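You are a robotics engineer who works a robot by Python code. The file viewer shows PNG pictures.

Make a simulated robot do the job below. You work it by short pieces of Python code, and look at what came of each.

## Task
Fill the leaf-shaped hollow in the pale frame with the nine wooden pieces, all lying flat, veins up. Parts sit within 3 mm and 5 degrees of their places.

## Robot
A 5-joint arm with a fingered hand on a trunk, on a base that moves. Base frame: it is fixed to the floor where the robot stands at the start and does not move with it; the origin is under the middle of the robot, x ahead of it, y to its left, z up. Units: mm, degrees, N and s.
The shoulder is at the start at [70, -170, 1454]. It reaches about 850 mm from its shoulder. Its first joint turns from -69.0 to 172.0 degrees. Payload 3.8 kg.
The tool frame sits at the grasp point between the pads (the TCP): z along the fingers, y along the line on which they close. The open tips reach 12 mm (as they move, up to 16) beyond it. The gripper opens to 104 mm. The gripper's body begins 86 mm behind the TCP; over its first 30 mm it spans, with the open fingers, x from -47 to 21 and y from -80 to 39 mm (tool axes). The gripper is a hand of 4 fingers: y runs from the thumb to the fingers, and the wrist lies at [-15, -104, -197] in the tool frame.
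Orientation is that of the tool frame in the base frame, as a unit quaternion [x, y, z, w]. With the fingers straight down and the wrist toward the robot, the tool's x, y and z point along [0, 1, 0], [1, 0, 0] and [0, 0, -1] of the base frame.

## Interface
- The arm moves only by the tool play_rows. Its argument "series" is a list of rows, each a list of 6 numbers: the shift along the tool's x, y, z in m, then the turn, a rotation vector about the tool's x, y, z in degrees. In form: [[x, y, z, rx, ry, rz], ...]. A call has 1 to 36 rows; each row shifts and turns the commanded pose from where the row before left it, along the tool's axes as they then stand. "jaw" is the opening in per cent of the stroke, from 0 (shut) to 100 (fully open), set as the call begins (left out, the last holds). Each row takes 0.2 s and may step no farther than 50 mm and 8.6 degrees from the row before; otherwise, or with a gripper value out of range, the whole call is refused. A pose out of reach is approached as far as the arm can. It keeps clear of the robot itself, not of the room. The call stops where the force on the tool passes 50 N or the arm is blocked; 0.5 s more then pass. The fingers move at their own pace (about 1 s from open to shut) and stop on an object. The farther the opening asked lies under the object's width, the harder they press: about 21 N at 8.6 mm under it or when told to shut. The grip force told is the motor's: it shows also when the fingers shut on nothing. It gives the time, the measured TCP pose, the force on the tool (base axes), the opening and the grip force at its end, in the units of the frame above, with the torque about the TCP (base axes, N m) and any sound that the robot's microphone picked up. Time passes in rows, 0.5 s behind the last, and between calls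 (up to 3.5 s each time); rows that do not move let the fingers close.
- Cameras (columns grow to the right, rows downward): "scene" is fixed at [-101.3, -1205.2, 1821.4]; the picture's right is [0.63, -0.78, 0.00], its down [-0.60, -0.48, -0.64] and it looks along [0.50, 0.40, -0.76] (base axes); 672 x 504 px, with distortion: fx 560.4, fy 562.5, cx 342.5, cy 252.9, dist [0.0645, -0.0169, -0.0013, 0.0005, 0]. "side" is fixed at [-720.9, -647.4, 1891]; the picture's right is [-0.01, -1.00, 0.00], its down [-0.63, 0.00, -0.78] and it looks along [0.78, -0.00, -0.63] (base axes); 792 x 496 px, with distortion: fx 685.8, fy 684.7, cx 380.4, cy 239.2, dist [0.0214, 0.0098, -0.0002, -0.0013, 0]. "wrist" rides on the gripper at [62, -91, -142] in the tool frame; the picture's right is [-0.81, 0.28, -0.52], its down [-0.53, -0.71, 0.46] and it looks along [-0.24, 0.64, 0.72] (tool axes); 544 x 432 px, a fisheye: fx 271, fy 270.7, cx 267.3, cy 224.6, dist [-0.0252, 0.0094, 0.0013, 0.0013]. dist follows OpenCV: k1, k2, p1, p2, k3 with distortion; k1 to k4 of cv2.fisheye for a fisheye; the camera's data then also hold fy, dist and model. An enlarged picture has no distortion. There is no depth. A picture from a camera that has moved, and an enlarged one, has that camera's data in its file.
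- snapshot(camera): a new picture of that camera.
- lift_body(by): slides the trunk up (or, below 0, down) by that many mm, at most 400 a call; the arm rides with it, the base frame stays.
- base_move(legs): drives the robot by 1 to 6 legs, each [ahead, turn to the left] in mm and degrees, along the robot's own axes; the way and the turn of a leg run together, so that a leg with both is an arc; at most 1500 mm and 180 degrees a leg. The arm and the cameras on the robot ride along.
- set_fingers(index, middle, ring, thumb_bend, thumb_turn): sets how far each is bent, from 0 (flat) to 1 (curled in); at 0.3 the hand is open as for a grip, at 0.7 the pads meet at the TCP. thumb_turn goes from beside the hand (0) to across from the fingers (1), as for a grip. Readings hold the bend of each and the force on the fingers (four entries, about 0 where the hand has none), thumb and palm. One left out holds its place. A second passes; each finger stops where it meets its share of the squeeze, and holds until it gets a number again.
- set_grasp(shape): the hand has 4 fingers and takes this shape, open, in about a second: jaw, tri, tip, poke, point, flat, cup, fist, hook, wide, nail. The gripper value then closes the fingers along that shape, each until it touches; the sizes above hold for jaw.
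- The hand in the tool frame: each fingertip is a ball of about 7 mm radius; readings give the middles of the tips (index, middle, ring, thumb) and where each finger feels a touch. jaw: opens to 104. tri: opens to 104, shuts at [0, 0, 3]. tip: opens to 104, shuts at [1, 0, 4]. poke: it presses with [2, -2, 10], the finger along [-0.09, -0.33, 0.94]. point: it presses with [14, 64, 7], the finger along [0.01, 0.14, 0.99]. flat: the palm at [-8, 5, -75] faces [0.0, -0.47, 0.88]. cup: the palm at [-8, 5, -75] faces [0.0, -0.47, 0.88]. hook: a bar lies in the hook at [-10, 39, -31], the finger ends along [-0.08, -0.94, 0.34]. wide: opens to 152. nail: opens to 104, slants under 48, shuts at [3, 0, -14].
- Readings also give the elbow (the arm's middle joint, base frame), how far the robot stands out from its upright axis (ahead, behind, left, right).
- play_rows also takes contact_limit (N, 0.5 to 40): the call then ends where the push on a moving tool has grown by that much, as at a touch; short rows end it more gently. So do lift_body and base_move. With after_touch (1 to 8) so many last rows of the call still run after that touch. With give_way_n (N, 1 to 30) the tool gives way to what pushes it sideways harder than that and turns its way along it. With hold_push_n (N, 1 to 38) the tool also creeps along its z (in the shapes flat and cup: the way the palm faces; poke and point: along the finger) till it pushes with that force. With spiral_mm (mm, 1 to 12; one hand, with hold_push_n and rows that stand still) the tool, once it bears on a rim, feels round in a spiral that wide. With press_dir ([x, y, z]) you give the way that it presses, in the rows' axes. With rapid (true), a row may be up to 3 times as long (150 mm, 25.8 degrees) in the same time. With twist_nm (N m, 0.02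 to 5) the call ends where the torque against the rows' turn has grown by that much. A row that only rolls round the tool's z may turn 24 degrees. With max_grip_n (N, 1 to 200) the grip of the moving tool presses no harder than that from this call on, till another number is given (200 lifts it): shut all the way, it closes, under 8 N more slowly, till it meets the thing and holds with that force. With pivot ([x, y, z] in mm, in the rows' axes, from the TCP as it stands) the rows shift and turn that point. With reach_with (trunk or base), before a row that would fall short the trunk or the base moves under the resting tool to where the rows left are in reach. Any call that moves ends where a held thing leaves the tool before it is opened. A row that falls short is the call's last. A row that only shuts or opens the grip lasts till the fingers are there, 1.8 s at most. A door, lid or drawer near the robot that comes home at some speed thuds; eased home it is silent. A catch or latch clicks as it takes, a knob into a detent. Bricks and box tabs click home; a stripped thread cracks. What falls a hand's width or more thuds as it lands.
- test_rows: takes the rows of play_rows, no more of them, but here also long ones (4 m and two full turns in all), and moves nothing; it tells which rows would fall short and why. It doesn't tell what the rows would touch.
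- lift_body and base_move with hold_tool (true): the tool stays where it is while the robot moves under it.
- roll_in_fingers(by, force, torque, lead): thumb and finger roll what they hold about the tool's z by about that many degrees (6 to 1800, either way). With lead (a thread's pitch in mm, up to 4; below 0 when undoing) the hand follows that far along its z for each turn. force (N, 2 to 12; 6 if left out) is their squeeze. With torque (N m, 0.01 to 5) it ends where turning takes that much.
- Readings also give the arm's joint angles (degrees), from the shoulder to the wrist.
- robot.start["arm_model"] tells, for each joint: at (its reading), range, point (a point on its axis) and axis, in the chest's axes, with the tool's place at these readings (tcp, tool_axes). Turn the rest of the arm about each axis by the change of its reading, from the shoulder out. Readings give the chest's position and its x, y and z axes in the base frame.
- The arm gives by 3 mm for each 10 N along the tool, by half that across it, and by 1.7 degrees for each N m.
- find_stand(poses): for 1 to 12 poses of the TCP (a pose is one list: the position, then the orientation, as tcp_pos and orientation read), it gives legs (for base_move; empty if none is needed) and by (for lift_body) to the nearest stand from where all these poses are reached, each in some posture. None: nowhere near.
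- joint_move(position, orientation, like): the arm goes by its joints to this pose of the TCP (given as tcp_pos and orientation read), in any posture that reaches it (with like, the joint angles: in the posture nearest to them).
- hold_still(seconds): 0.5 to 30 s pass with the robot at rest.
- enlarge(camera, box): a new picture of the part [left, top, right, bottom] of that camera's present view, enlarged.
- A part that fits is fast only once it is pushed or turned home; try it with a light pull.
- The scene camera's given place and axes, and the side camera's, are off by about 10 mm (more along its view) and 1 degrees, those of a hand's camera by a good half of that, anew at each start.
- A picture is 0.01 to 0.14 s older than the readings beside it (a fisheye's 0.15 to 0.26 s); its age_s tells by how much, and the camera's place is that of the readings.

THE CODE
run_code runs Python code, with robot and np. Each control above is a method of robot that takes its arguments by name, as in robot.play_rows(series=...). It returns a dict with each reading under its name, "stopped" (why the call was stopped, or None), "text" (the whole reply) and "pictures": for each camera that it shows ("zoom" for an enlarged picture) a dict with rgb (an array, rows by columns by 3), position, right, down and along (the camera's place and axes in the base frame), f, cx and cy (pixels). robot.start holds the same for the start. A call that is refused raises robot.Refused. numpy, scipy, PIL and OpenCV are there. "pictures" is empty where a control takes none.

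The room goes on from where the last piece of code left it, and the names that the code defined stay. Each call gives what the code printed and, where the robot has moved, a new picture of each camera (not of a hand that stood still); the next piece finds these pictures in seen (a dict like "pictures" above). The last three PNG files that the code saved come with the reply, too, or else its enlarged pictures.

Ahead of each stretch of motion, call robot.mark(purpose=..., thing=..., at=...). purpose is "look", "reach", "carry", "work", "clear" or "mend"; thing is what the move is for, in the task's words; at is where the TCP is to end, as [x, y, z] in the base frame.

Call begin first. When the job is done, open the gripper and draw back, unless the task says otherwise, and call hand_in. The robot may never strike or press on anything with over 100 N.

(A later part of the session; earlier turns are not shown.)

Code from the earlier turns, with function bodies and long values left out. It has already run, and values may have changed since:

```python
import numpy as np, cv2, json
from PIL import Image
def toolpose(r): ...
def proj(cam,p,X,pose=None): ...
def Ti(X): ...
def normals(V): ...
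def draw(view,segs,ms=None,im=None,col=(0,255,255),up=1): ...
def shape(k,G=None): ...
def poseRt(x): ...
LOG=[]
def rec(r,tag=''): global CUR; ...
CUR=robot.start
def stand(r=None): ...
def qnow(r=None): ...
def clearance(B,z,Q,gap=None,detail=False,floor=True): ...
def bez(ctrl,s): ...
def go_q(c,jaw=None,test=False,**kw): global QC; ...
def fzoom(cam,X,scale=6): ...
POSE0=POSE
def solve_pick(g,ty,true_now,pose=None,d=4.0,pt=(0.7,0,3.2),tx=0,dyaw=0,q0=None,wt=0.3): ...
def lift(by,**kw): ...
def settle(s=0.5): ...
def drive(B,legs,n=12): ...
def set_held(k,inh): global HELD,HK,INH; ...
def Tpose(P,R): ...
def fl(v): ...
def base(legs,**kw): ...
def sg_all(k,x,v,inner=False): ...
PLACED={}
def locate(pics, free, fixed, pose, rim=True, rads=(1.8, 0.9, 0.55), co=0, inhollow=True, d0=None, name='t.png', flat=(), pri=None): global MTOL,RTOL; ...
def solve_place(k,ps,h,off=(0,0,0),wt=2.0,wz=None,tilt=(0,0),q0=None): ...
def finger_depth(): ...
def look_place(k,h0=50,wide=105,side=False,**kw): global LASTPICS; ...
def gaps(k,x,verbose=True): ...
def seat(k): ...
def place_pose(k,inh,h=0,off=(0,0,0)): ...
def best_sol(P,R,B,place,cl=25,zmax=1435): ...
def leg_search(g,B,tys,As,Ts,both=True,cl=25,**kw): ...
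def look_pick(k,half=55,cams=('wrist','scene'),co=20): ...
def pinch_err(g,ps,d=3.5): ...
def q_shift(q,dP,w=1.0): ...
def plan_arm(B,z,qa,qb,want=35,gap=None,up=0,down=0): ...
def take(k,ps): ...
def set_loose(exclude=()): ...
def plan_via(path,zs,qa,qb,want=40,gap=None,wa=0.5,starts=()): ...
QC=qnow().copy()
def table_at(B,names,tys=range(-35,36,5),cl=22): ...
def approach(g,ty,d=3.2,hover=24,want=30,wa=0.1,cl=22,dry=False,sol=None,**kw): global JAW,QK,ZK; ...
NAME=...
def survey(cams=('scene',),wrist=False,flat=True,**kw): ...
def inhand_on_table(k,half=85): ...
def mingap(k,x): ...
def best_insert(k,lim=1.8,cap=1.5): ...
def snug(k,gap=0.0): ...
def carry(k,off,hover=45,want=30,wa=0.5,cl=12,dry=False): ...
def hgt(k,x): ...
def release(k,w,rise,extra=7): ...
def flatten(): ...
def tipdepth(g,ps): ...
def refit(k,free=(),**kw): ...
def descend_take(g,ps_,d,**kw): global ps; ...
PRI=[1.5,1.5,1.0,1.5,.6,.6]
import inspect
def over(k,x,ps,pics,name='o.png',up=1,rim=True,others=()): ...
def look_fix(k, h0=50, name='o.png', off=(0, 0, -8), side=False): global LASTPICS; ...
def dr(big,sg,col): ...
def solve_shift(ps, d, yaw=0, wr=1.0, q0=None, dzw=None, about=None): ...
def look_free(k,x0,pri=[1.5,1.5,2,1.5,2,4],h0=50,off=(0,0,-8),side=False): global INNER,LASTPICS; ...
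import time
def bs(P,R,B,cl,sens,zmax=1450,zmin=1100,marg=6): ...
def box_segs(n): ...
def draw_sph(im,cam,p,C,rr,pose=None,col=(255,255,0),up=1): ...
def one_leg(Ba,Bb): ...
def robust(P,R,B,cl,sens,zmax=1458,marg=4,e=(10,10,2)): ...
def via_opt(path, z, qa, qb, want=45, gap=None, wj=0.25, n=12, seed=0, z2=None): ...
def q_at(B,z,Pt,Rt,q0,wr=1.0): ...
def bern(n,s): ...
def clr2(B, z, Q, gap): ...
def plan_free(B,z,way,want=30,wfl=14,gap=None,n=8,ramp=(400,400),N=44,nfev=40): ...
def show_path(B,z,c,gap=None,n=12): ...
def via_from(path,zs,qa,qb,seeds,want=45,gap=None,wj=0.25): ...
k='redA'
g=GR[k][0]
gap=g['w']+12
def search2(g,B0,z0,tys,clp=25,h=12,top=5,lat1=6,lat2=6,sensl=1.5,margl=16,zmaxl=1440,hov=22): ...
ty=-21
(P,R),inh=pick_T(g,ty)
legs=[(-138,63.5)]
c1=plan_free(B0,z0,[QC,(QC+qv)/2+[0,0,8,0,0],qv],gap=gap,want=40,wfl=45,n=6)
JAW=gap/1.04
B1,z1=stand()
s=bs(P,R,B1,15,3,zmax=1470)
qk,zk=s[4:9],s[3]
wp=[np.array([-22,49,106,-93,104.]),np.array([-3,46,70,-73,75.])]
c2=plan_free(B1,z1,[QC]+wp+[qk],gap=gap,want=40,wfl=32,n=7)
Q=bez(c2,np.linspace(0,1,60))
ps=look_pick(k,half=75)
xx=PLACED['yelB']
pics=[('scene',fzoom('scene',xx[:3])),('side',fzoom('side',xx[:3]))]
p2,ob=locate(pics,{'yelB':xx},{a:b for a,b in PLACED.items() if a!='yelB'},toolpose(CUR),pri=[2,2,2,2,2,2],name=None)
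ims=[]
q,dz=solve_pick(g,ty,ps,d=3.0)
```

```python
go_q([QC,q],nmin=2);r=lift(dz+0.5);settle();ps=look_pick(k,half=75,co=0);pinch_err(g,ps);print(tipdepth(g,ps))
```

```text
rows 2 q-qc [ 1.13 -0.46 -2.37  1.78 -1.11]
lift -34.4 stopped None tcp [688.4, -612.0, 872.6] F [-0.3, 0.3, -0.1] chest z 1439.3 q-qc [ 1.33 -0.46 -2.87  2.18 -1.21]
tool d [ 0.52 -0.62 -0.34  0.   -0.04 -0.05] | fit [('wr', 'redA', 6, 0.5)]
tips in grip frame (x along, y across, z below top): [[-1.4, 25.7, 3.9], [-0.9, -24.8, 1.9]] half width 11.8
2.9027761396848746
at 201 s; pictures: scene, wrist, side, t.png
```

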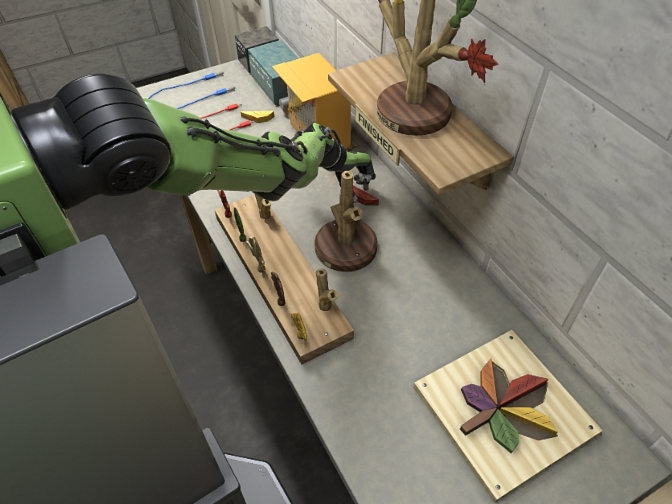

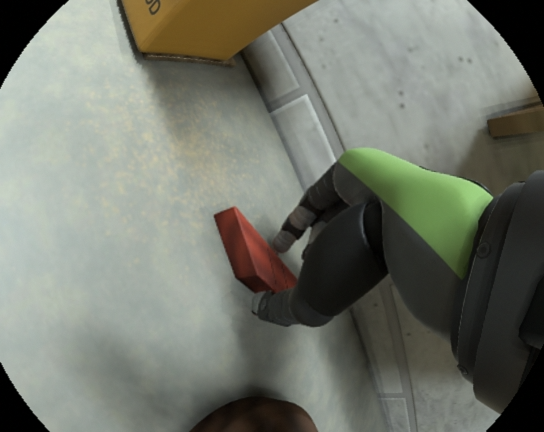

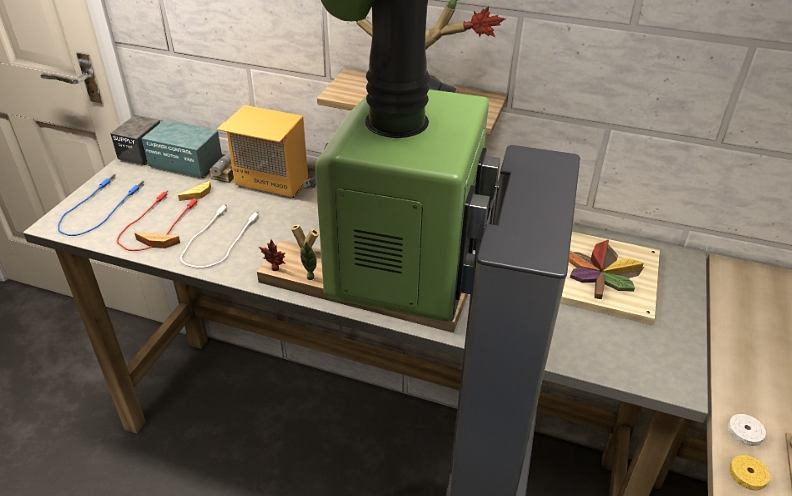

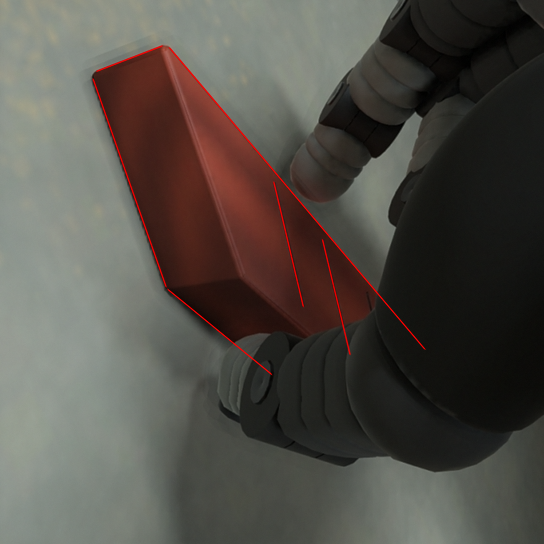

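```python
def take_sink(k,sink):
    global ps,QC
    d=np.array([0,0,-sink]);row=np.r_[ps[1].T@d/1000,0,0,0].tolist()
    r=rec(robot.play_rows(series=[row]+[[0]*6]*6,jaw=0,max_grip_n=8),'rows');LOG[-1][1]['QC']=QC.copy()
    ps=(ps[0]+d,ps[1]);Rp,tp=poseRt(POSE0[k]);set_held(k,(ps[1].T@(tp-ps[0]),ps[1].T@Rp));inhand_on_table(k)
    print({a:CUR[a] for a in('finger_gap','grasp_force','finger forces','touch','contact_force')})
take_sink(k,0.7)
```

```text
tool d [ 0.   -0.02  0.23 -0.1  -0.02 -0.  ] | fit [('wr', 'redA', 6, 0.5), ('wr', 'redA', 5, 0.5)]
   redA pose [ 690.54 -612.2   871.18  -11.44    0.      0.  ] sd [0.61 0.61 0.05 0.21 0.03 0.03]
in-hand [ 0.33  1.55 -0.02] change [ 1.08  0.06 -0.15] [-0.46  0.1  -1.25]
fingers in piece frame [[14.2, 2.6, -3.7], [-17.7, -6.5, -3.4]]
{'finger_gap': 22.5, 'grasp_force': 8.0, 'finger forces': [6.6, 0.1, 0.0, 0.0, 6.7, 0.1], 'touch': [[1.4, 12.5, 2.6], None, None, [0.4, -11.4, 1.5]], 'contact_force': [0.1, 0.3, 0.1]}
at 204 s; pictures: scene, wrist, side, h.png
```

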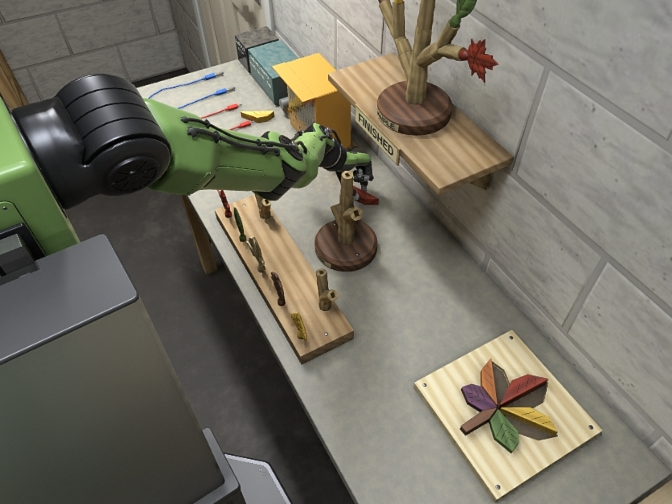

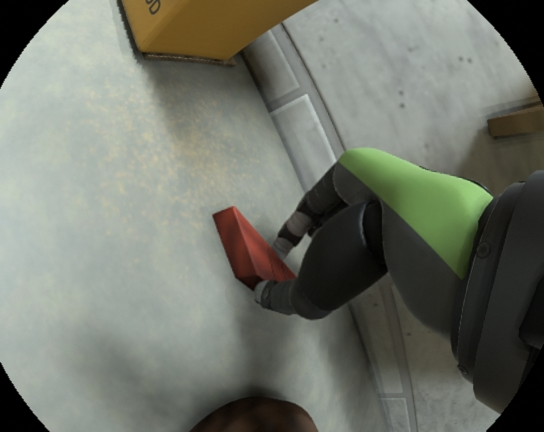

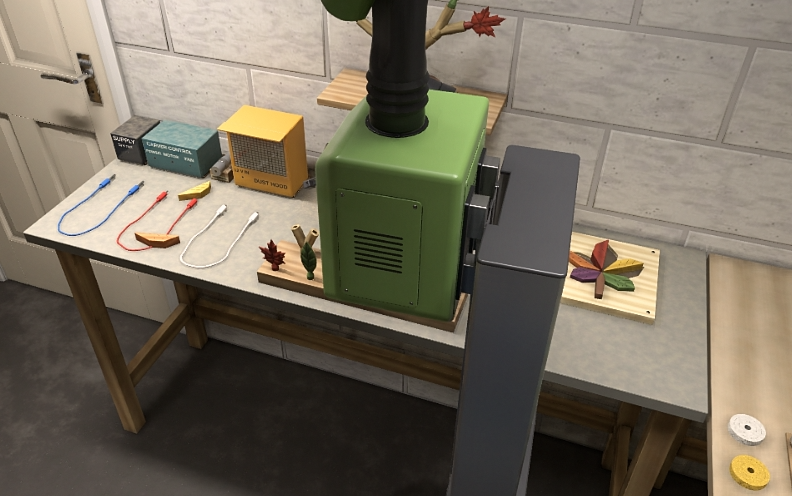

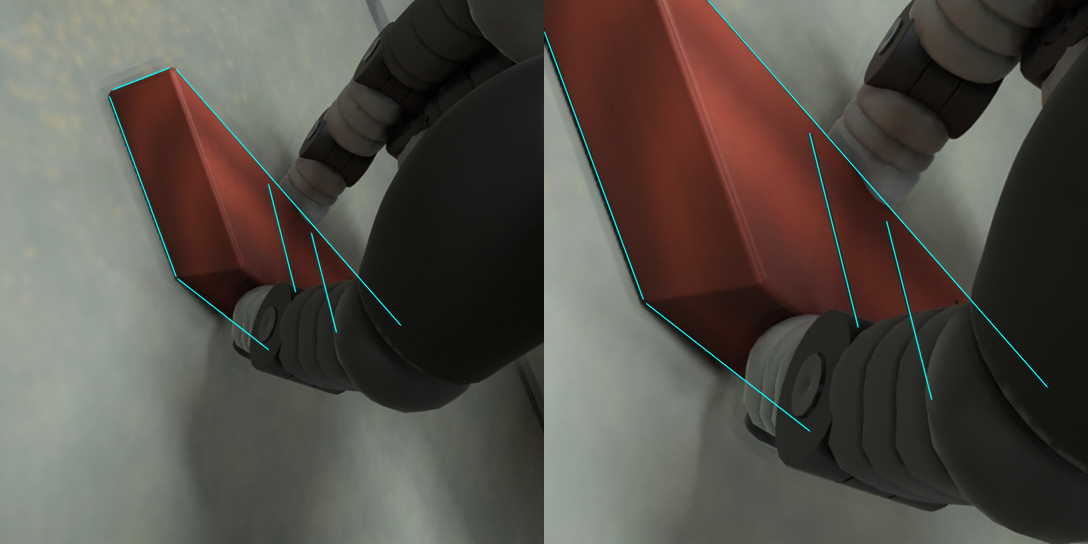

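```python
QC=qnow().copy();set_loose();B1,z1=stand();gp=CUR['finger_gap'];Pl,Rl=Tpose(*place_pose(k,INH,12))
for leg in ((0,-50),(0,-52),(0,-54),(0,-56),(0,-58),(0,-62)):
    B2=drive(B1,[leg],1)[-1];print(leg,bs(Pl,Rl,B2,10,2.2,zmax=1470),robust(Pl,Rl,B2,10,2.2,e=(4,4,1.2)))
print(z1)
```

```text
(0, -50) [ 198.72 -702.04   44.77 1433.64  -42.23   62.95   73.84   -7.64   54.43   23.77    1.36    9.31   35.06] (9, (1416, 1452))
(0, -52) [ 198.72 -702.04   42.77 1414.47  -44.21   67.14   78.33   -9.98   57.48   21.79    1.25    7.56   35.06] (9, (1397, 1432))
(0, -54) [ 198.72 -702.04   40.77 1396.19  -45.9    71.42   82.2   -11.93   60.55   20.1     1.14    5.95   35.06] (9, (1380, 1413))
(0, -56) [ 198.72 -702.04   38.77 1378.86  -47.34   75.77   85.53  -13.54   63.61   18.66    1.05    4.53   35.06] (9, (1364, 1395))
(0, -58) [ 198.72 -702.04   36.77 1362.43  -48.54   80.15   88.4   -14.84   66.64   17.46    0.97    3.29   35.06] (9, (1348, 1378))
(0, -62) [ 198.72 -702.04   32.77 1331.91  -50.34   88.94   92.99  -16.67   72.59   15.66    0.84    1.38   35.06] (9, (1319, 1346))
1438.1
at 204 s; pictures: none, as the robot has not moved
```

```python
src=inspect.getsource(plan_free).replace("ramp=(400,400)","ramp=(0.6,0.6)").replace("fe[0]+0.6*d0,fe[1]+0.6*d1","fe[0]+ramp[0]*d0,fe[1]+ramp[1]*d1");exec(src)
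legs=[(0,-53)];path=drive(B1,legs,20);B2=path[-1];s2=bs(Pl,Rl,B2,10,2.2);t0=time.time()
seeds=[np.array(q_,float) for q_ in ([-38,52,128,-109,110],[-38,55,125,-90,70],[-30,60,115,-70,60])]
qv=via_from(path,z1,QC,s2[4:9],seeds,want=48,gap=gp,wj=0.15);print(time.time()-t0)
wp=[q_shift(QC,[0,0,25]),np.array([-3,48,72,-73,68.]),np.array([-22,52,106,-90,85.])]
c1=plan_free(B1,z1,[QC]+wp+[qv],gap=gp,want=38,wfl=40,n=8,ramp=(0.85,0.6));show_path(B1,z1,c1,gp,14)
```

```text
878 [ -44.55   63.86  132.91 -103.95   77.08] tcp start [ 654.29 -464.15 1042.27] end [ 662.87 -922.71 1042.27] [(48, 'b1', 33, 4), (48, 'trunk', 13, 3), (50, 'tr', 31, 1)]
882 [ -48.96   66.56  132.34 -103.68   72.19] tcp start [ 668.77 -485.88 1043.29] end [ 654.23 -947.35 1043.29] [(48, 'b1', 30, 5), (48, 'tr', 31, 0), (48, 'trunk', 13, 2)]
5.895994424819946
free path: len 369 [('trunk', 37, 67), ('tl', 37, 48), ('b4', 38, 59), ('leaves', 47, 73), ('b3', 49, 21)] floor 12
    [ 863. -321.  872.] [ 17.  43.  30. -46.  49.] trunk 42 floor -2
    [ 857. -314.  893.] [ 12.  44.  42. -54.  51.] trunk 48 floor 19
    [ 845. -311.  913.] [  7.  45.  53. -61.  53.] b3 55 floor 37
    [ 829. -312.  931.] [  2.  47.  64. -67.  55.] b3 50 floor 55
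    [ 812. -314.  949.] [ -3.  48.  74. -72.  56.] b3 50 floor 72
    [ 792. -318.  966.] [ -8.  50.  83. -76.  58.] tl 55 floor 89
    [ 770. -323.  983.] [-13.  52.  91. -80.  60.] tl 43 floor 105
    [ 746. -329.  998.] [-17.  54. 100. -83.  62.] tl 38 floor 120
    [ 721. -338. 1011.] [-21.  56. 107. -86.  64.] tl 37 floor 133
    [ 696. -353. 1021.] [-25.  57. 115. -89.  66.] b4 41 floor 143
    [ 674. -373. 1028.] [-30.  59. 121. -93.  69.] b4 39 floor 150
    [ 658. -398. 1033.] [-34.  60. 126. -96.  72.] trunk 37 floor 154
    [ 650. -430. 1037.] [ -39.   62.  130. -100.   75.] trunk 40 floor 155
    [ 654. -464. 1042.] [ -45.   64.  133. -104.   77.] trunk 48 floor 158
at 204 s; pictures: none, as the robot has not moved
```

```python
robot.mark(purpose='carry',thing=NAME[k],at=fl(place_pose(k,INH,12)[0]))
r=go_q(c1,vmm=35);print(r['finger_gap'],stand());assert r['finger_gap']>15 and not r['stopped']
QC=qnow().copy();B1,z1=stand();path=drive(B1,legs,20);cl_=clearance(path,z1,np.tile(QC,(len(path),1)),gp,True);print(cl_);assert cl_[0][0]>35
base(legs);B2,z2=stand()
V=shape(k);N=normals(V);print('normals',N)
# hover a little outside the slot, away from the partner
off=np.r_[-N[0]*1.2,0];gaps(k,seat(k)+[*off[:2],0,0,0,0])
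s2=bs(*Tpose(*place_pose(k,INH,12,off)),B2,10,2.2);print(s2,'hover h',z2-s2[3]+12)
```

```text
rows 16 q-qc [ 0.25 -0.26 -0.01 -0.15 -0.08]
22.5 (array([ 198.57, -702.2 ,   94.77]), np.float64(1438.1))
[(48, 'b1', 33, 4), (48, 'trunk', 13, 3), (51, 'tr', 31, 1)]
base: stopped None stand [ 198.78 -701.91   40.99] 1438.1 gap 21.1 clock 210.5 q-qc [ 0.3 -0.2  0.  -0.1 -0.5]
normals [[ 0.97  0.25]
 [-0.61 -0.79]
 [-0.94 -0.33]
 [-0.96  0.28]]
  gaps redA {'frame': [-0.41, -0.54], 'notch': [3.91, -0.47], 'green': 0.35, 'yelB': 2.08}
[ 198.78 -701.91   40.99 1399.64  -45.59   70.58   81.62  -11.6    59.82   20.41    1.16    6.24   34.81] hover h 50.45537258362856
at 211 s; pictures: scene, wrist, side
```

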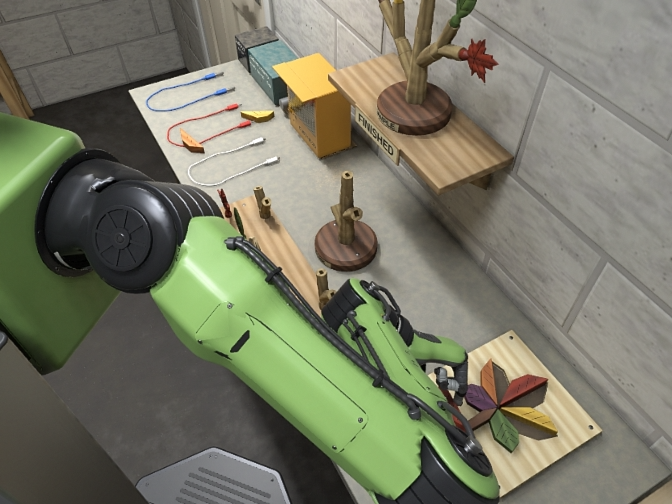

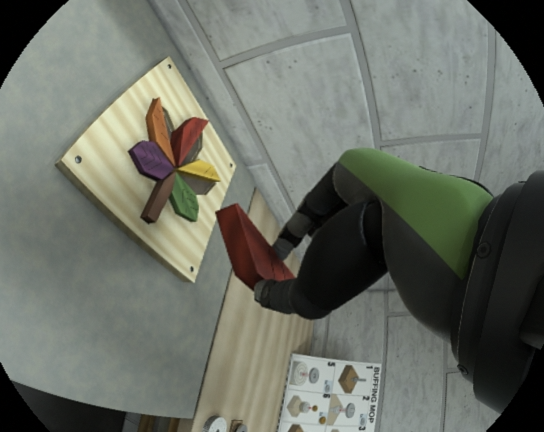

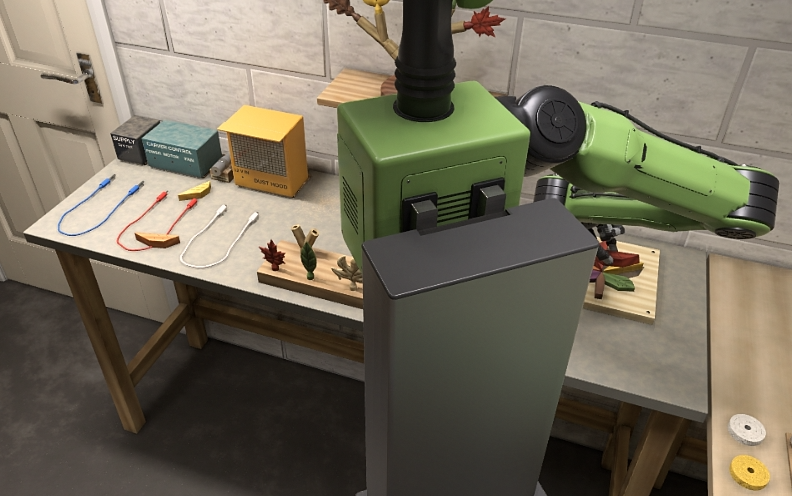

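```python
off=best_insert(k);s2=bs(*Tpose(*place_pose(k,INH,12,off)),B2,10,2.2)
c=plan_free(B2,z2,[QC,(QC+s2[4:9])/2+[0,0,4,0,0],s2[4:9]],gap=gp,wfl=45,n=6);show_path(B2,z2,c,gp,8)
go_q(c);settle();ps,x=look_place(k,55,pri=[2,2,1.5,3,2,2],co=14,side=True,name=None);gaps(k,x);print(finger_depth(),CUR['finger_gap'],CUR['touch'])
def mosaic(k,x,ps,name='t2.png',others=True):
    ims=[]
    for cam,p in LASTPICS:
        v=(cam,p,ps);im=np.uint8(255*(p['rgb']/255.)**0.75);im=draw(v,sg_all(k,x,v,True),im=im)
        h,w_=im.shape[:2];o=np.zeros((544,600,3),np.uint8);c0=max(0,(w_-600)//2);o[:min(h,544),:min(w_,600)]=im[:544,c0:c0+600];ims.append(o)
    while len(ims)<4: ims.append(ims[0]*0)
    Image.fromarray(np.vstack([np.hstack(ims[:2]),np.hstack(ims[2:4])])).save(name)
mosaic(k,x,ps)
```

```text
insert at [ 0.16  1.01 -0.39]  gaps redA {'frame': [1.12, 1.0], 'notch': [4.22, 1.23], 'green': 1.29, 'yelB': 0.81}
free path: len 204 [('p_redB', 26, 79), ('p_yelB', 28, 79), ('p_stem', 29, 79), ('p_green', 31, 79), ('p_orgB', 31, 79)] floor 46
    [ 660. -928. 1042.] [ -44.   64.  133. -104.   77.] p_stem 136 floor 140
    [ 688. -934. 1021.] [-46.  66. 127. -93.  74.] p_stem 108 floor 117
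    [ 715. -940. 1000.] [-47.  68. 120. -81.  72.] p_stem 84 floor 97
    [ 740. -947.  981.] [-48.  70. 113. -68.  70.] p_stem 65 floor 79
    [ 765. -954.  965.] [-48.  72. 106. -55.  68.] p_stem 49 floor 65
    [ 790. -960.  954.] [-48.  73.  99. -41.  65.] p_stem 38 floor 55
    [ 810. -968.  945.] [-47.  73.  91. -27.  63.] p_redB 32 floor 50
    [ 821. -980.  936.] [-46.  71.  82. -12.  61.] p_redB 26 floor 44
rows 13 q-qc [-0.54  0.5   0.44 -0.36  0.44]
tool d [-0.36  0.12 -0.1  -0.04 -0.12 -0.05] | fit [('wr', 'redA', 5, 0.8), ('wr', 'rim', 3, 1.1), ('wr', 'yelB', 3, 1.6), ('wr', 'redA', 6, 1.0), ('wr', 'rim', 9, 1.4), ('wr', 'purple', 10, 0.7), ('wr', 'green', 10, 0.8), ('wr', 'redB', 9, 1.2), ('wr', 'orgB', 4, 0.5), ('wr', 'stem', 4, 1.8), ('wr', 'yelB', 4, 2.1), ('sc', 'redA', 5, 0.7), ('si', 'redA', 7, 0.9)]
   redA vs slot [-1.51  1.   52.83 -2.26 -0.01  2.2 ] sd [0.11 0.07 0.11 0.11 0.13 0.21]
in-hand [0.   2.39 0.62] change [-0.33  0.85  0.65] [2.46 0.54 1.22]
  gaps redA {'frame': [-1.91, -2.02], 'notch': [6.65, -0.7], 'green': -0.93, 'yelB': 1.58}
[[ 14.05   2.59  -2.21]
 [-17.55  -6.68  -1.81]] 21.4 [[-0.1, 12.2, 4.1], None, None, [-0.1, -10.8, 2.1]]
at 215 s; pictures: scene, wrist, side, t2.png
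```

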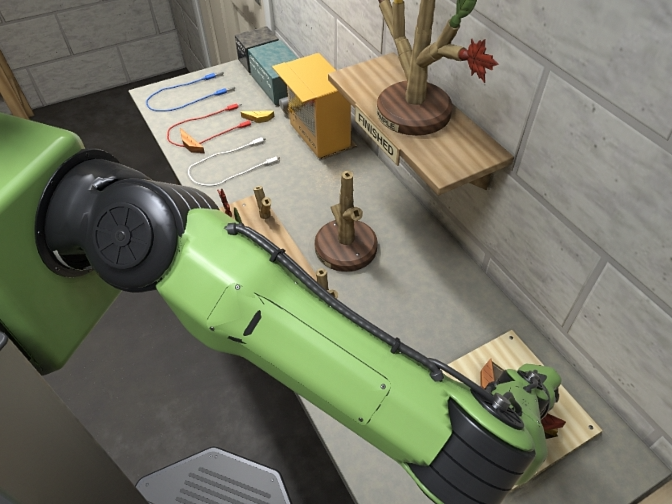

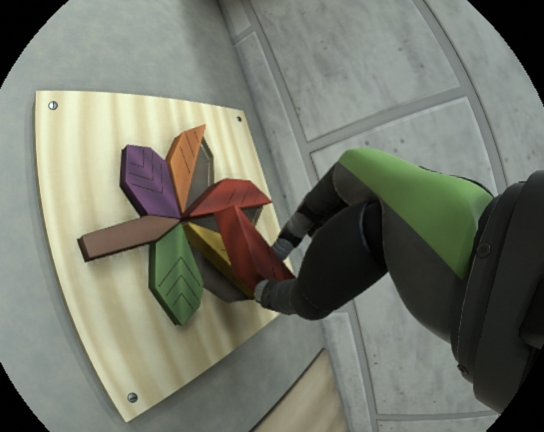

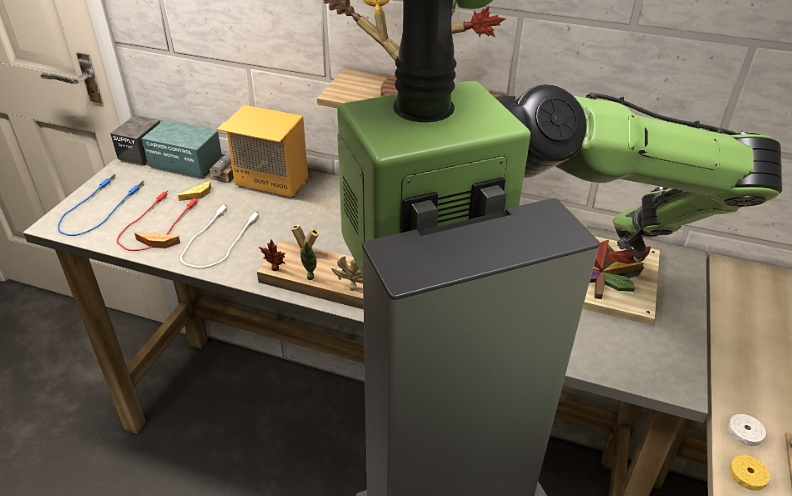

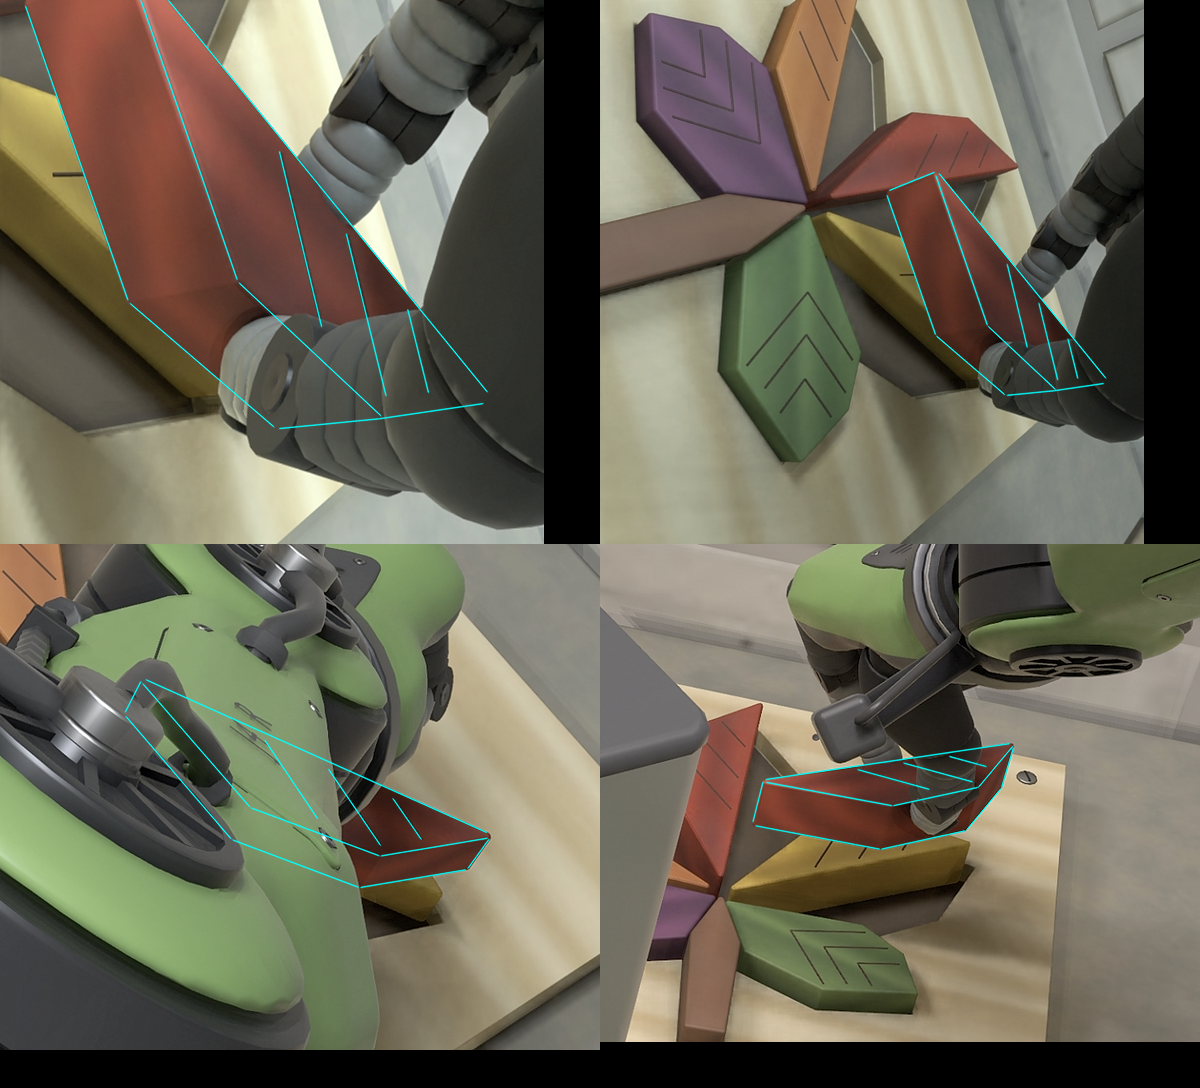

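```python
off=np.array([-0.1,0.6,-0.3]);gaps(k,seat(k)+[*off[:2],0,off[2],0,0])
q,dz=solve_place(k,ps,24,off=off,wt=3)
go_q([QC,q],nmin=3);r=lift(dz);settle();ps,x=look_place(k,55,pri=PRI,side=True,name=None);gaps(k,x);print(finger_depth(),CUR['finger_gap'],CUR['touch'],CUR['contact_force']);mosaic(k,x,ps)
```

```text
gaps redA {'frame': [0.77, 0.65], 'notch': [3.98, 0.83], 'green': 1.15, 'yelB': 1.08}
place: dq [ 4.49 -5.32 -3.7   3.67 -7.63] dz -14.9 left [ 0.    0.    0.   -0.    0.01  0.06] h after rows 38.9
rows 3 q-qc [-0.43  0.42  0.44 -0.43  0.47]
lift -14.9 stopped None tcp [411.1, -1210.4, 908.1] F [-0.4, 0.9, -0.7] chest z 1425.1 q-qc [-0.13  0.02  0.24 -0.33  0.07]
tool d [-0.9  -0.74  0.26  0.05 -0.14  0.11] | fit [('wr', 'redA', 5, 0.7), ('wr', 'rim', 3, 0.9), ('wr', 'green', 5, 0.7), ('wr', 'yelB', 1, 2.0), ('wr', 'redA', 6, 1.3), ('wr', 'rim', 8, 1.4), ('wr', 'purple', 8, 0.8), ('wr', 'green', 11, 0.8), ('wr', 'redB', 9, 1.1), ('wr', 'orgB', 3, 0.6), ('wr', 'stem', 3, 1.7), ('wr', 'yelB', 1, 2.6), ('sc', 'redA', 6, 0.7), ('si', 'redA', 7, 0.9)]
   redA vs slot [ 0.02 -0.41 24.27  0.59 -0.43  0.12] sd [0.11 0.07 0.11 0.1  0.12 0.21]
in-hand [-0.2   2.39  0.72] change [-0.2  -0.01  0.09] [-0.08 -0.22 -1.16]
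  gaps redA {'frame': [0.31, 0.3], 'notch': [2.87, 0.65], 'green': 1.01, 'yelB': 0.55}
[[ 14.05   2.55  -2.11]
 [-18.05  -6.84  -1.27]] 21.0 [[-0.3, 12.2, 3.3], None, None, [-0.2, -10.9, 2.5]] [0.5, 0.6, -0.7]
at 217 s; pictures: scene, wrist, side, t2.png
```

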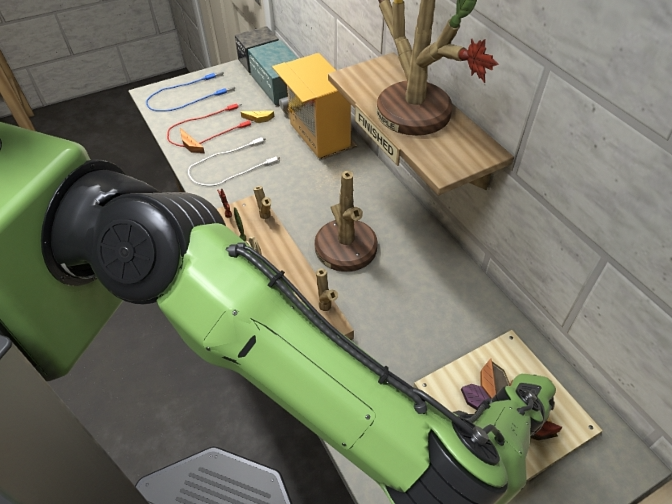

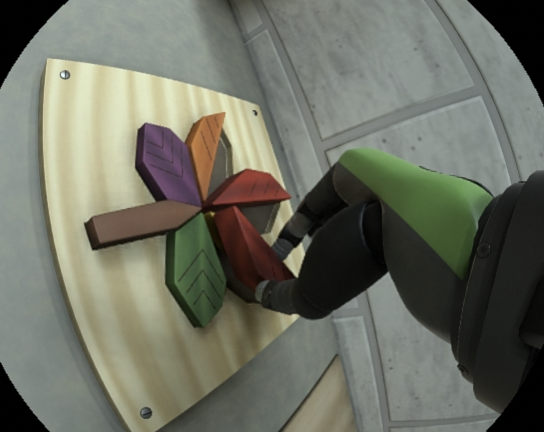

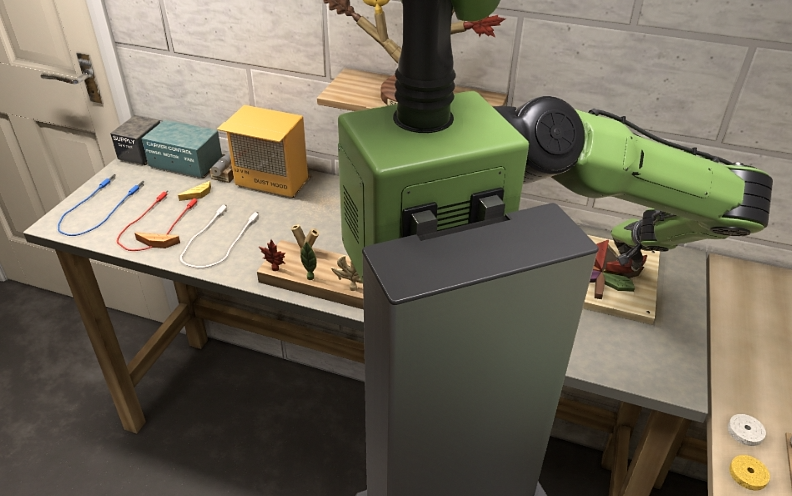

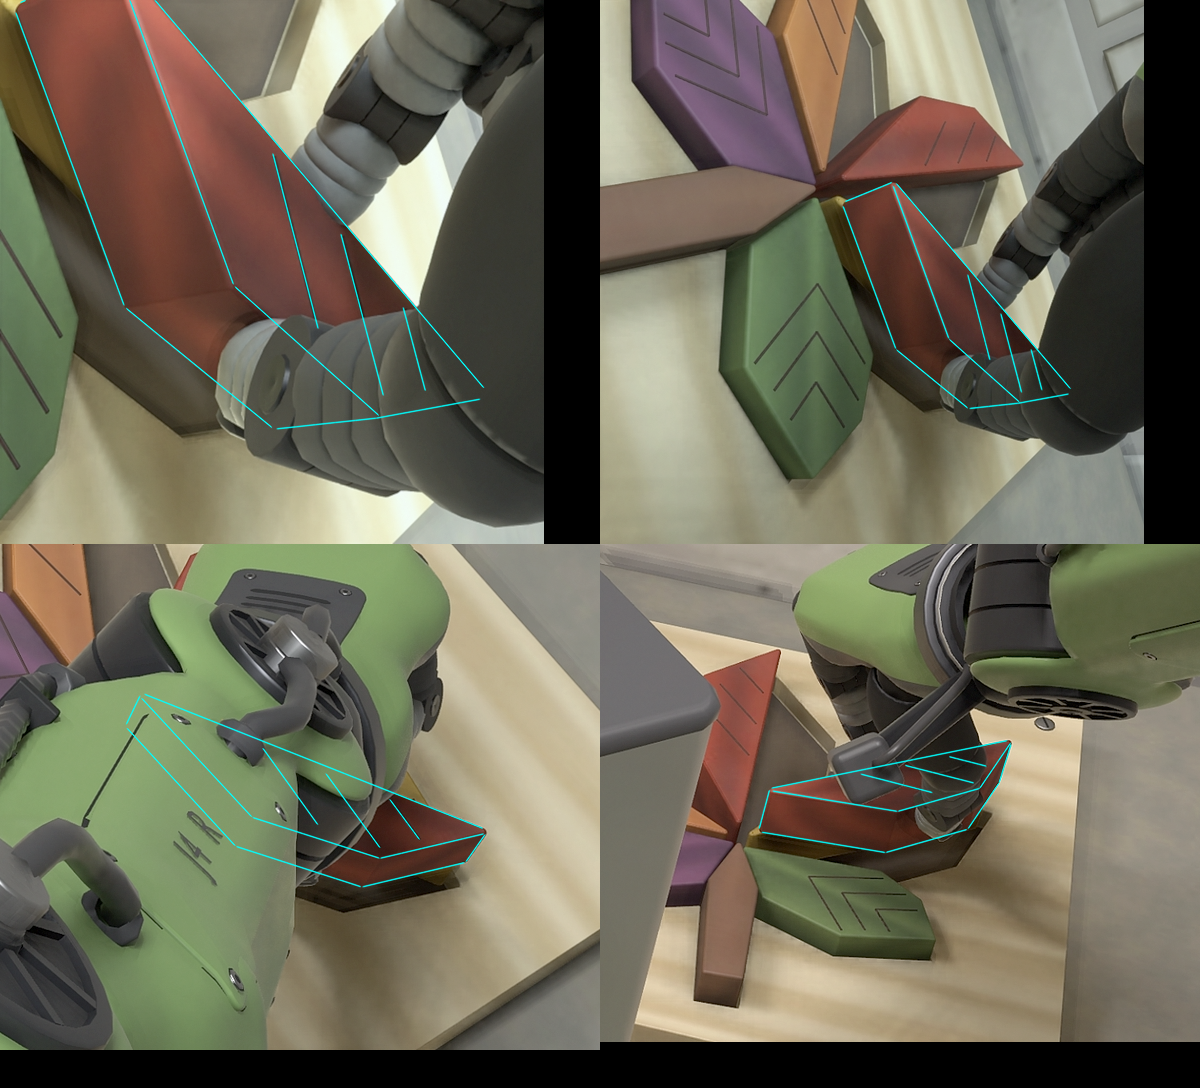

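```python
r=lift(-(hgt(k,x)-12),contact_limit=2);settle();ps,x=look_place(k,55,pri=PRI,side=True,name=None);gaps(k,x);print(finger_depth(),CUR['finger_gap'],CUR['touch'],CUR['contact_force']);mosaic(k,x,ps)
```

```text
lift -12.3 stopped None tcp [411.2, -1210.6, 895.4] F [-0.6, -0.9, -1.0] chest z 1414.0 q-qc [ 0.37 -0.48 -0.06 -0.33 -0.53]
tool d [-0.4  -0.32  1.09 -0.04 -0.16  0.05] | fit [('wr', 'redA', 4, 0.7), ('wr', 'rim', 3, 1.7), ('wr', 'green', 6, 0.8), ('wr', 'yelB', 4, 1.7), ('wr', 'redA', 5, 1.4), ('wr', 'rim', 8, 0.9), ('wr', 'purple', 6, 0.8), ('wr', 'green', 10, 0.9), ('wr', 'redB', 9, 1.0), ('wr', 'orgB', 3, 0.3), ('wr', 'stem', 3, 1.5), ('wr', 'yelB', 4, 2.5), ('sc', 'redA', 6, 0.8), ('si', 'redA', 6, 0.9)]
   redA vs slot [ 0.73 -0.38 12.42  0.46 -0.54 -0.28] sd [0.12 0.08 0.11 0.11 0.13 0.26]
in-hand [-0.36  2.43  0.88] change [-0.16  0.04  0.17] [-0.09 -0.03  0.15]
  gaps redA {'frame': [0.8, 0.83], 'notch': [2.55, 1.49], 'green': 1.94, 'yelB': -0.16}
[[ 13.94   2.76  -2.05]
 [-18.14  -6.69  -1.13]] 21.0 [[0.0, 12.5, 4.1], None, None, [0.0, -11.1, 1.9]] [0.5, -0.4, 0.2]
at 219 s; pictures: scene, wrist, side, t2.png
```

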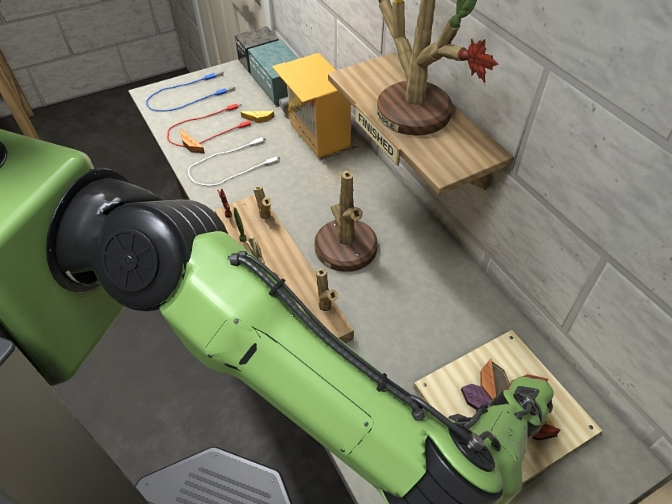

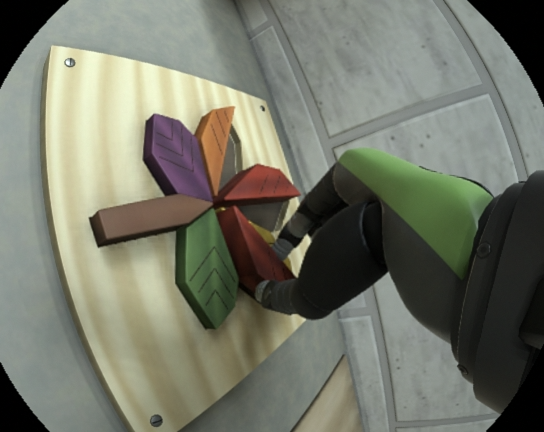

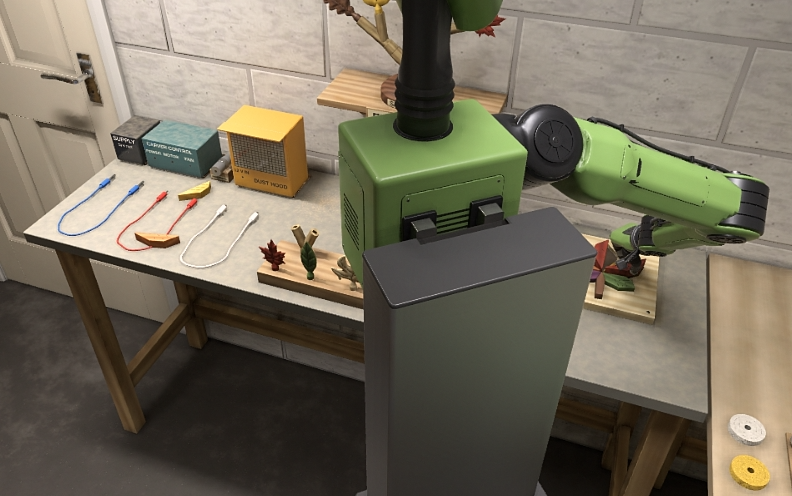

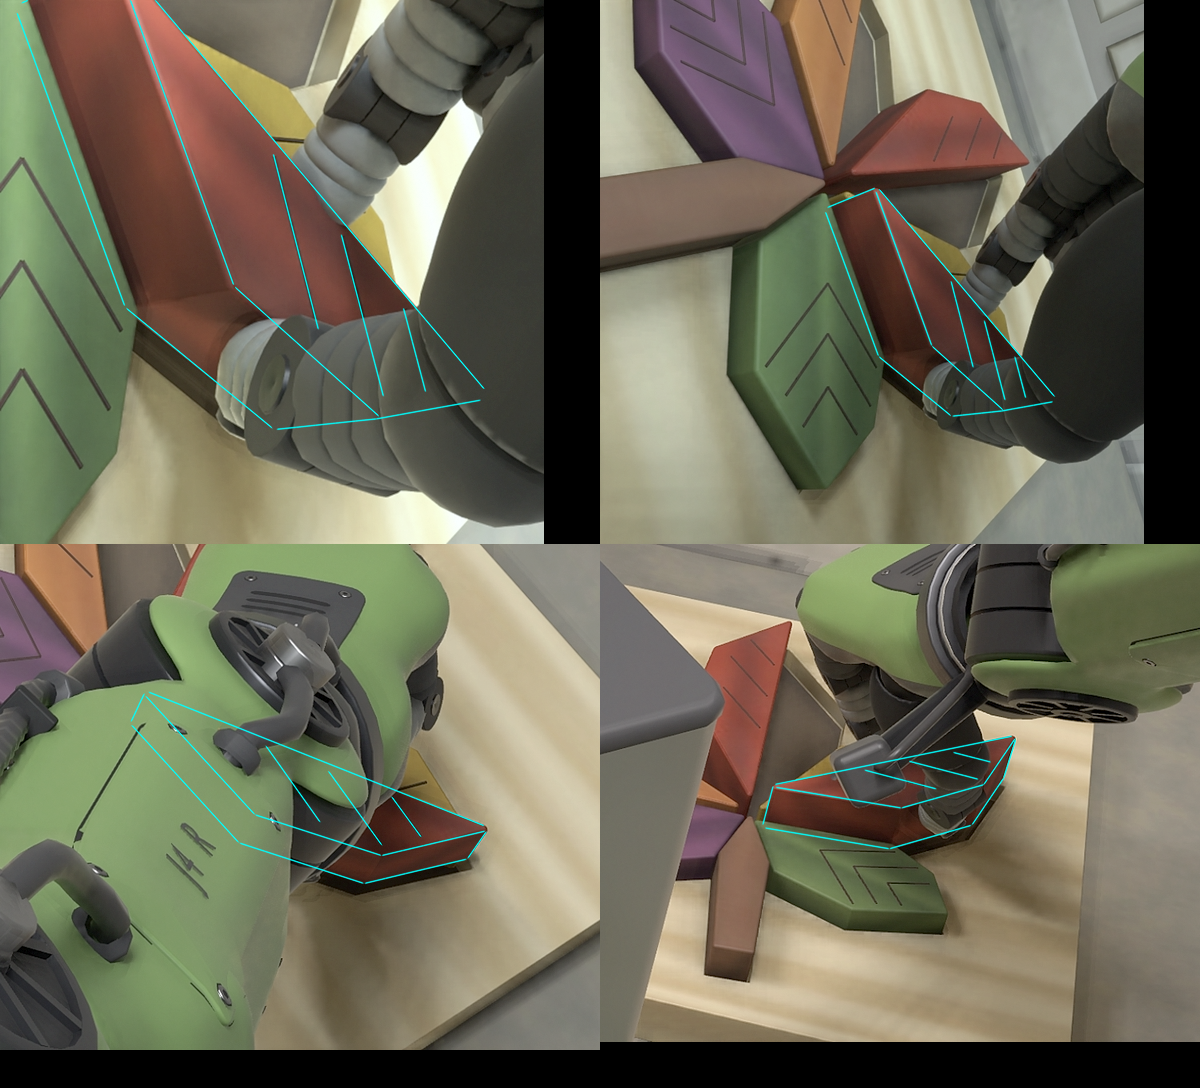

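```python
q1=solve_shift(ps,np.array([-0.15,1.4,-1.2]),yaw=-0.4,about=x[:3])
r=go_q([QC,q1],nmin=3,contact_limit=2);settle();ps,x=look_place(k,55,pri=PRI,side=True,name=None);gaps(k,x);print(finger_depth(),CUR['finger_gap'],CUR['touch'],CUR['contact_force']);mosaic(k,x,ps)
```

```text
shift dq [ 0.31 -0.42  0.23 -0.62 -0.2 ] dz -0.0 err [-0.  0.  0.] tilt [-0.01 -0.1 ]
rows 3 q-qc [-0.64  0.74  0.41 -0.1   0.57]
tool d [-1.03  0.49 -0.19 -0.1  -0.18 -0.04] | fit [('wr', 'redA', 4, 0.6), ('wr', 'rim', 2, 1.5), ('wr', 'green', 9, 0.6), ('wr', 'yelB', 5, 1.7), ('wr', 'redA', 5, 1.0), ('wr', 'rim', 7, 1.1), ('wr', 'purple', 6, 0.9), ('wr', 'green', 10, 0.9), ('wr', 'redB', 9, 1.1), ('wr', 'orgB', 3, 0.2), ('wr', 'stem', 4, 1.2), ('wr', 'yelB', 5, 2.4), ('sc', 'redA', 6, 0.9), ('si', 'redA', 6, 1.0)]
   redA vs slot [ 0.21  0.87 10.53  0.6  -0.49 -0.08] sd [0.12 0.08 0.11 0.11 0.14 0.26]
in-hand [-0.4   2.33  0.88] change [-0.03 -0.1   0.  ] [-0.18 -0.02 -0.06]
  gaps redA {'frame': [1.47, 0.98], 'notch': [3.95, 0.97], 'green': 0.9, 'yelB': -0.03}
[[ 14.02   2.79  -2.1 ]
 [-18.07  -6.59  -1.09]] 20.9 [[0.8, 12.1, 4.3], None, None, [-0.4, -12.3, 2.2]] [-0.9, 0.2, -0.2]
at 220 s; pictures: scene, wrist, side, t2.png
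```

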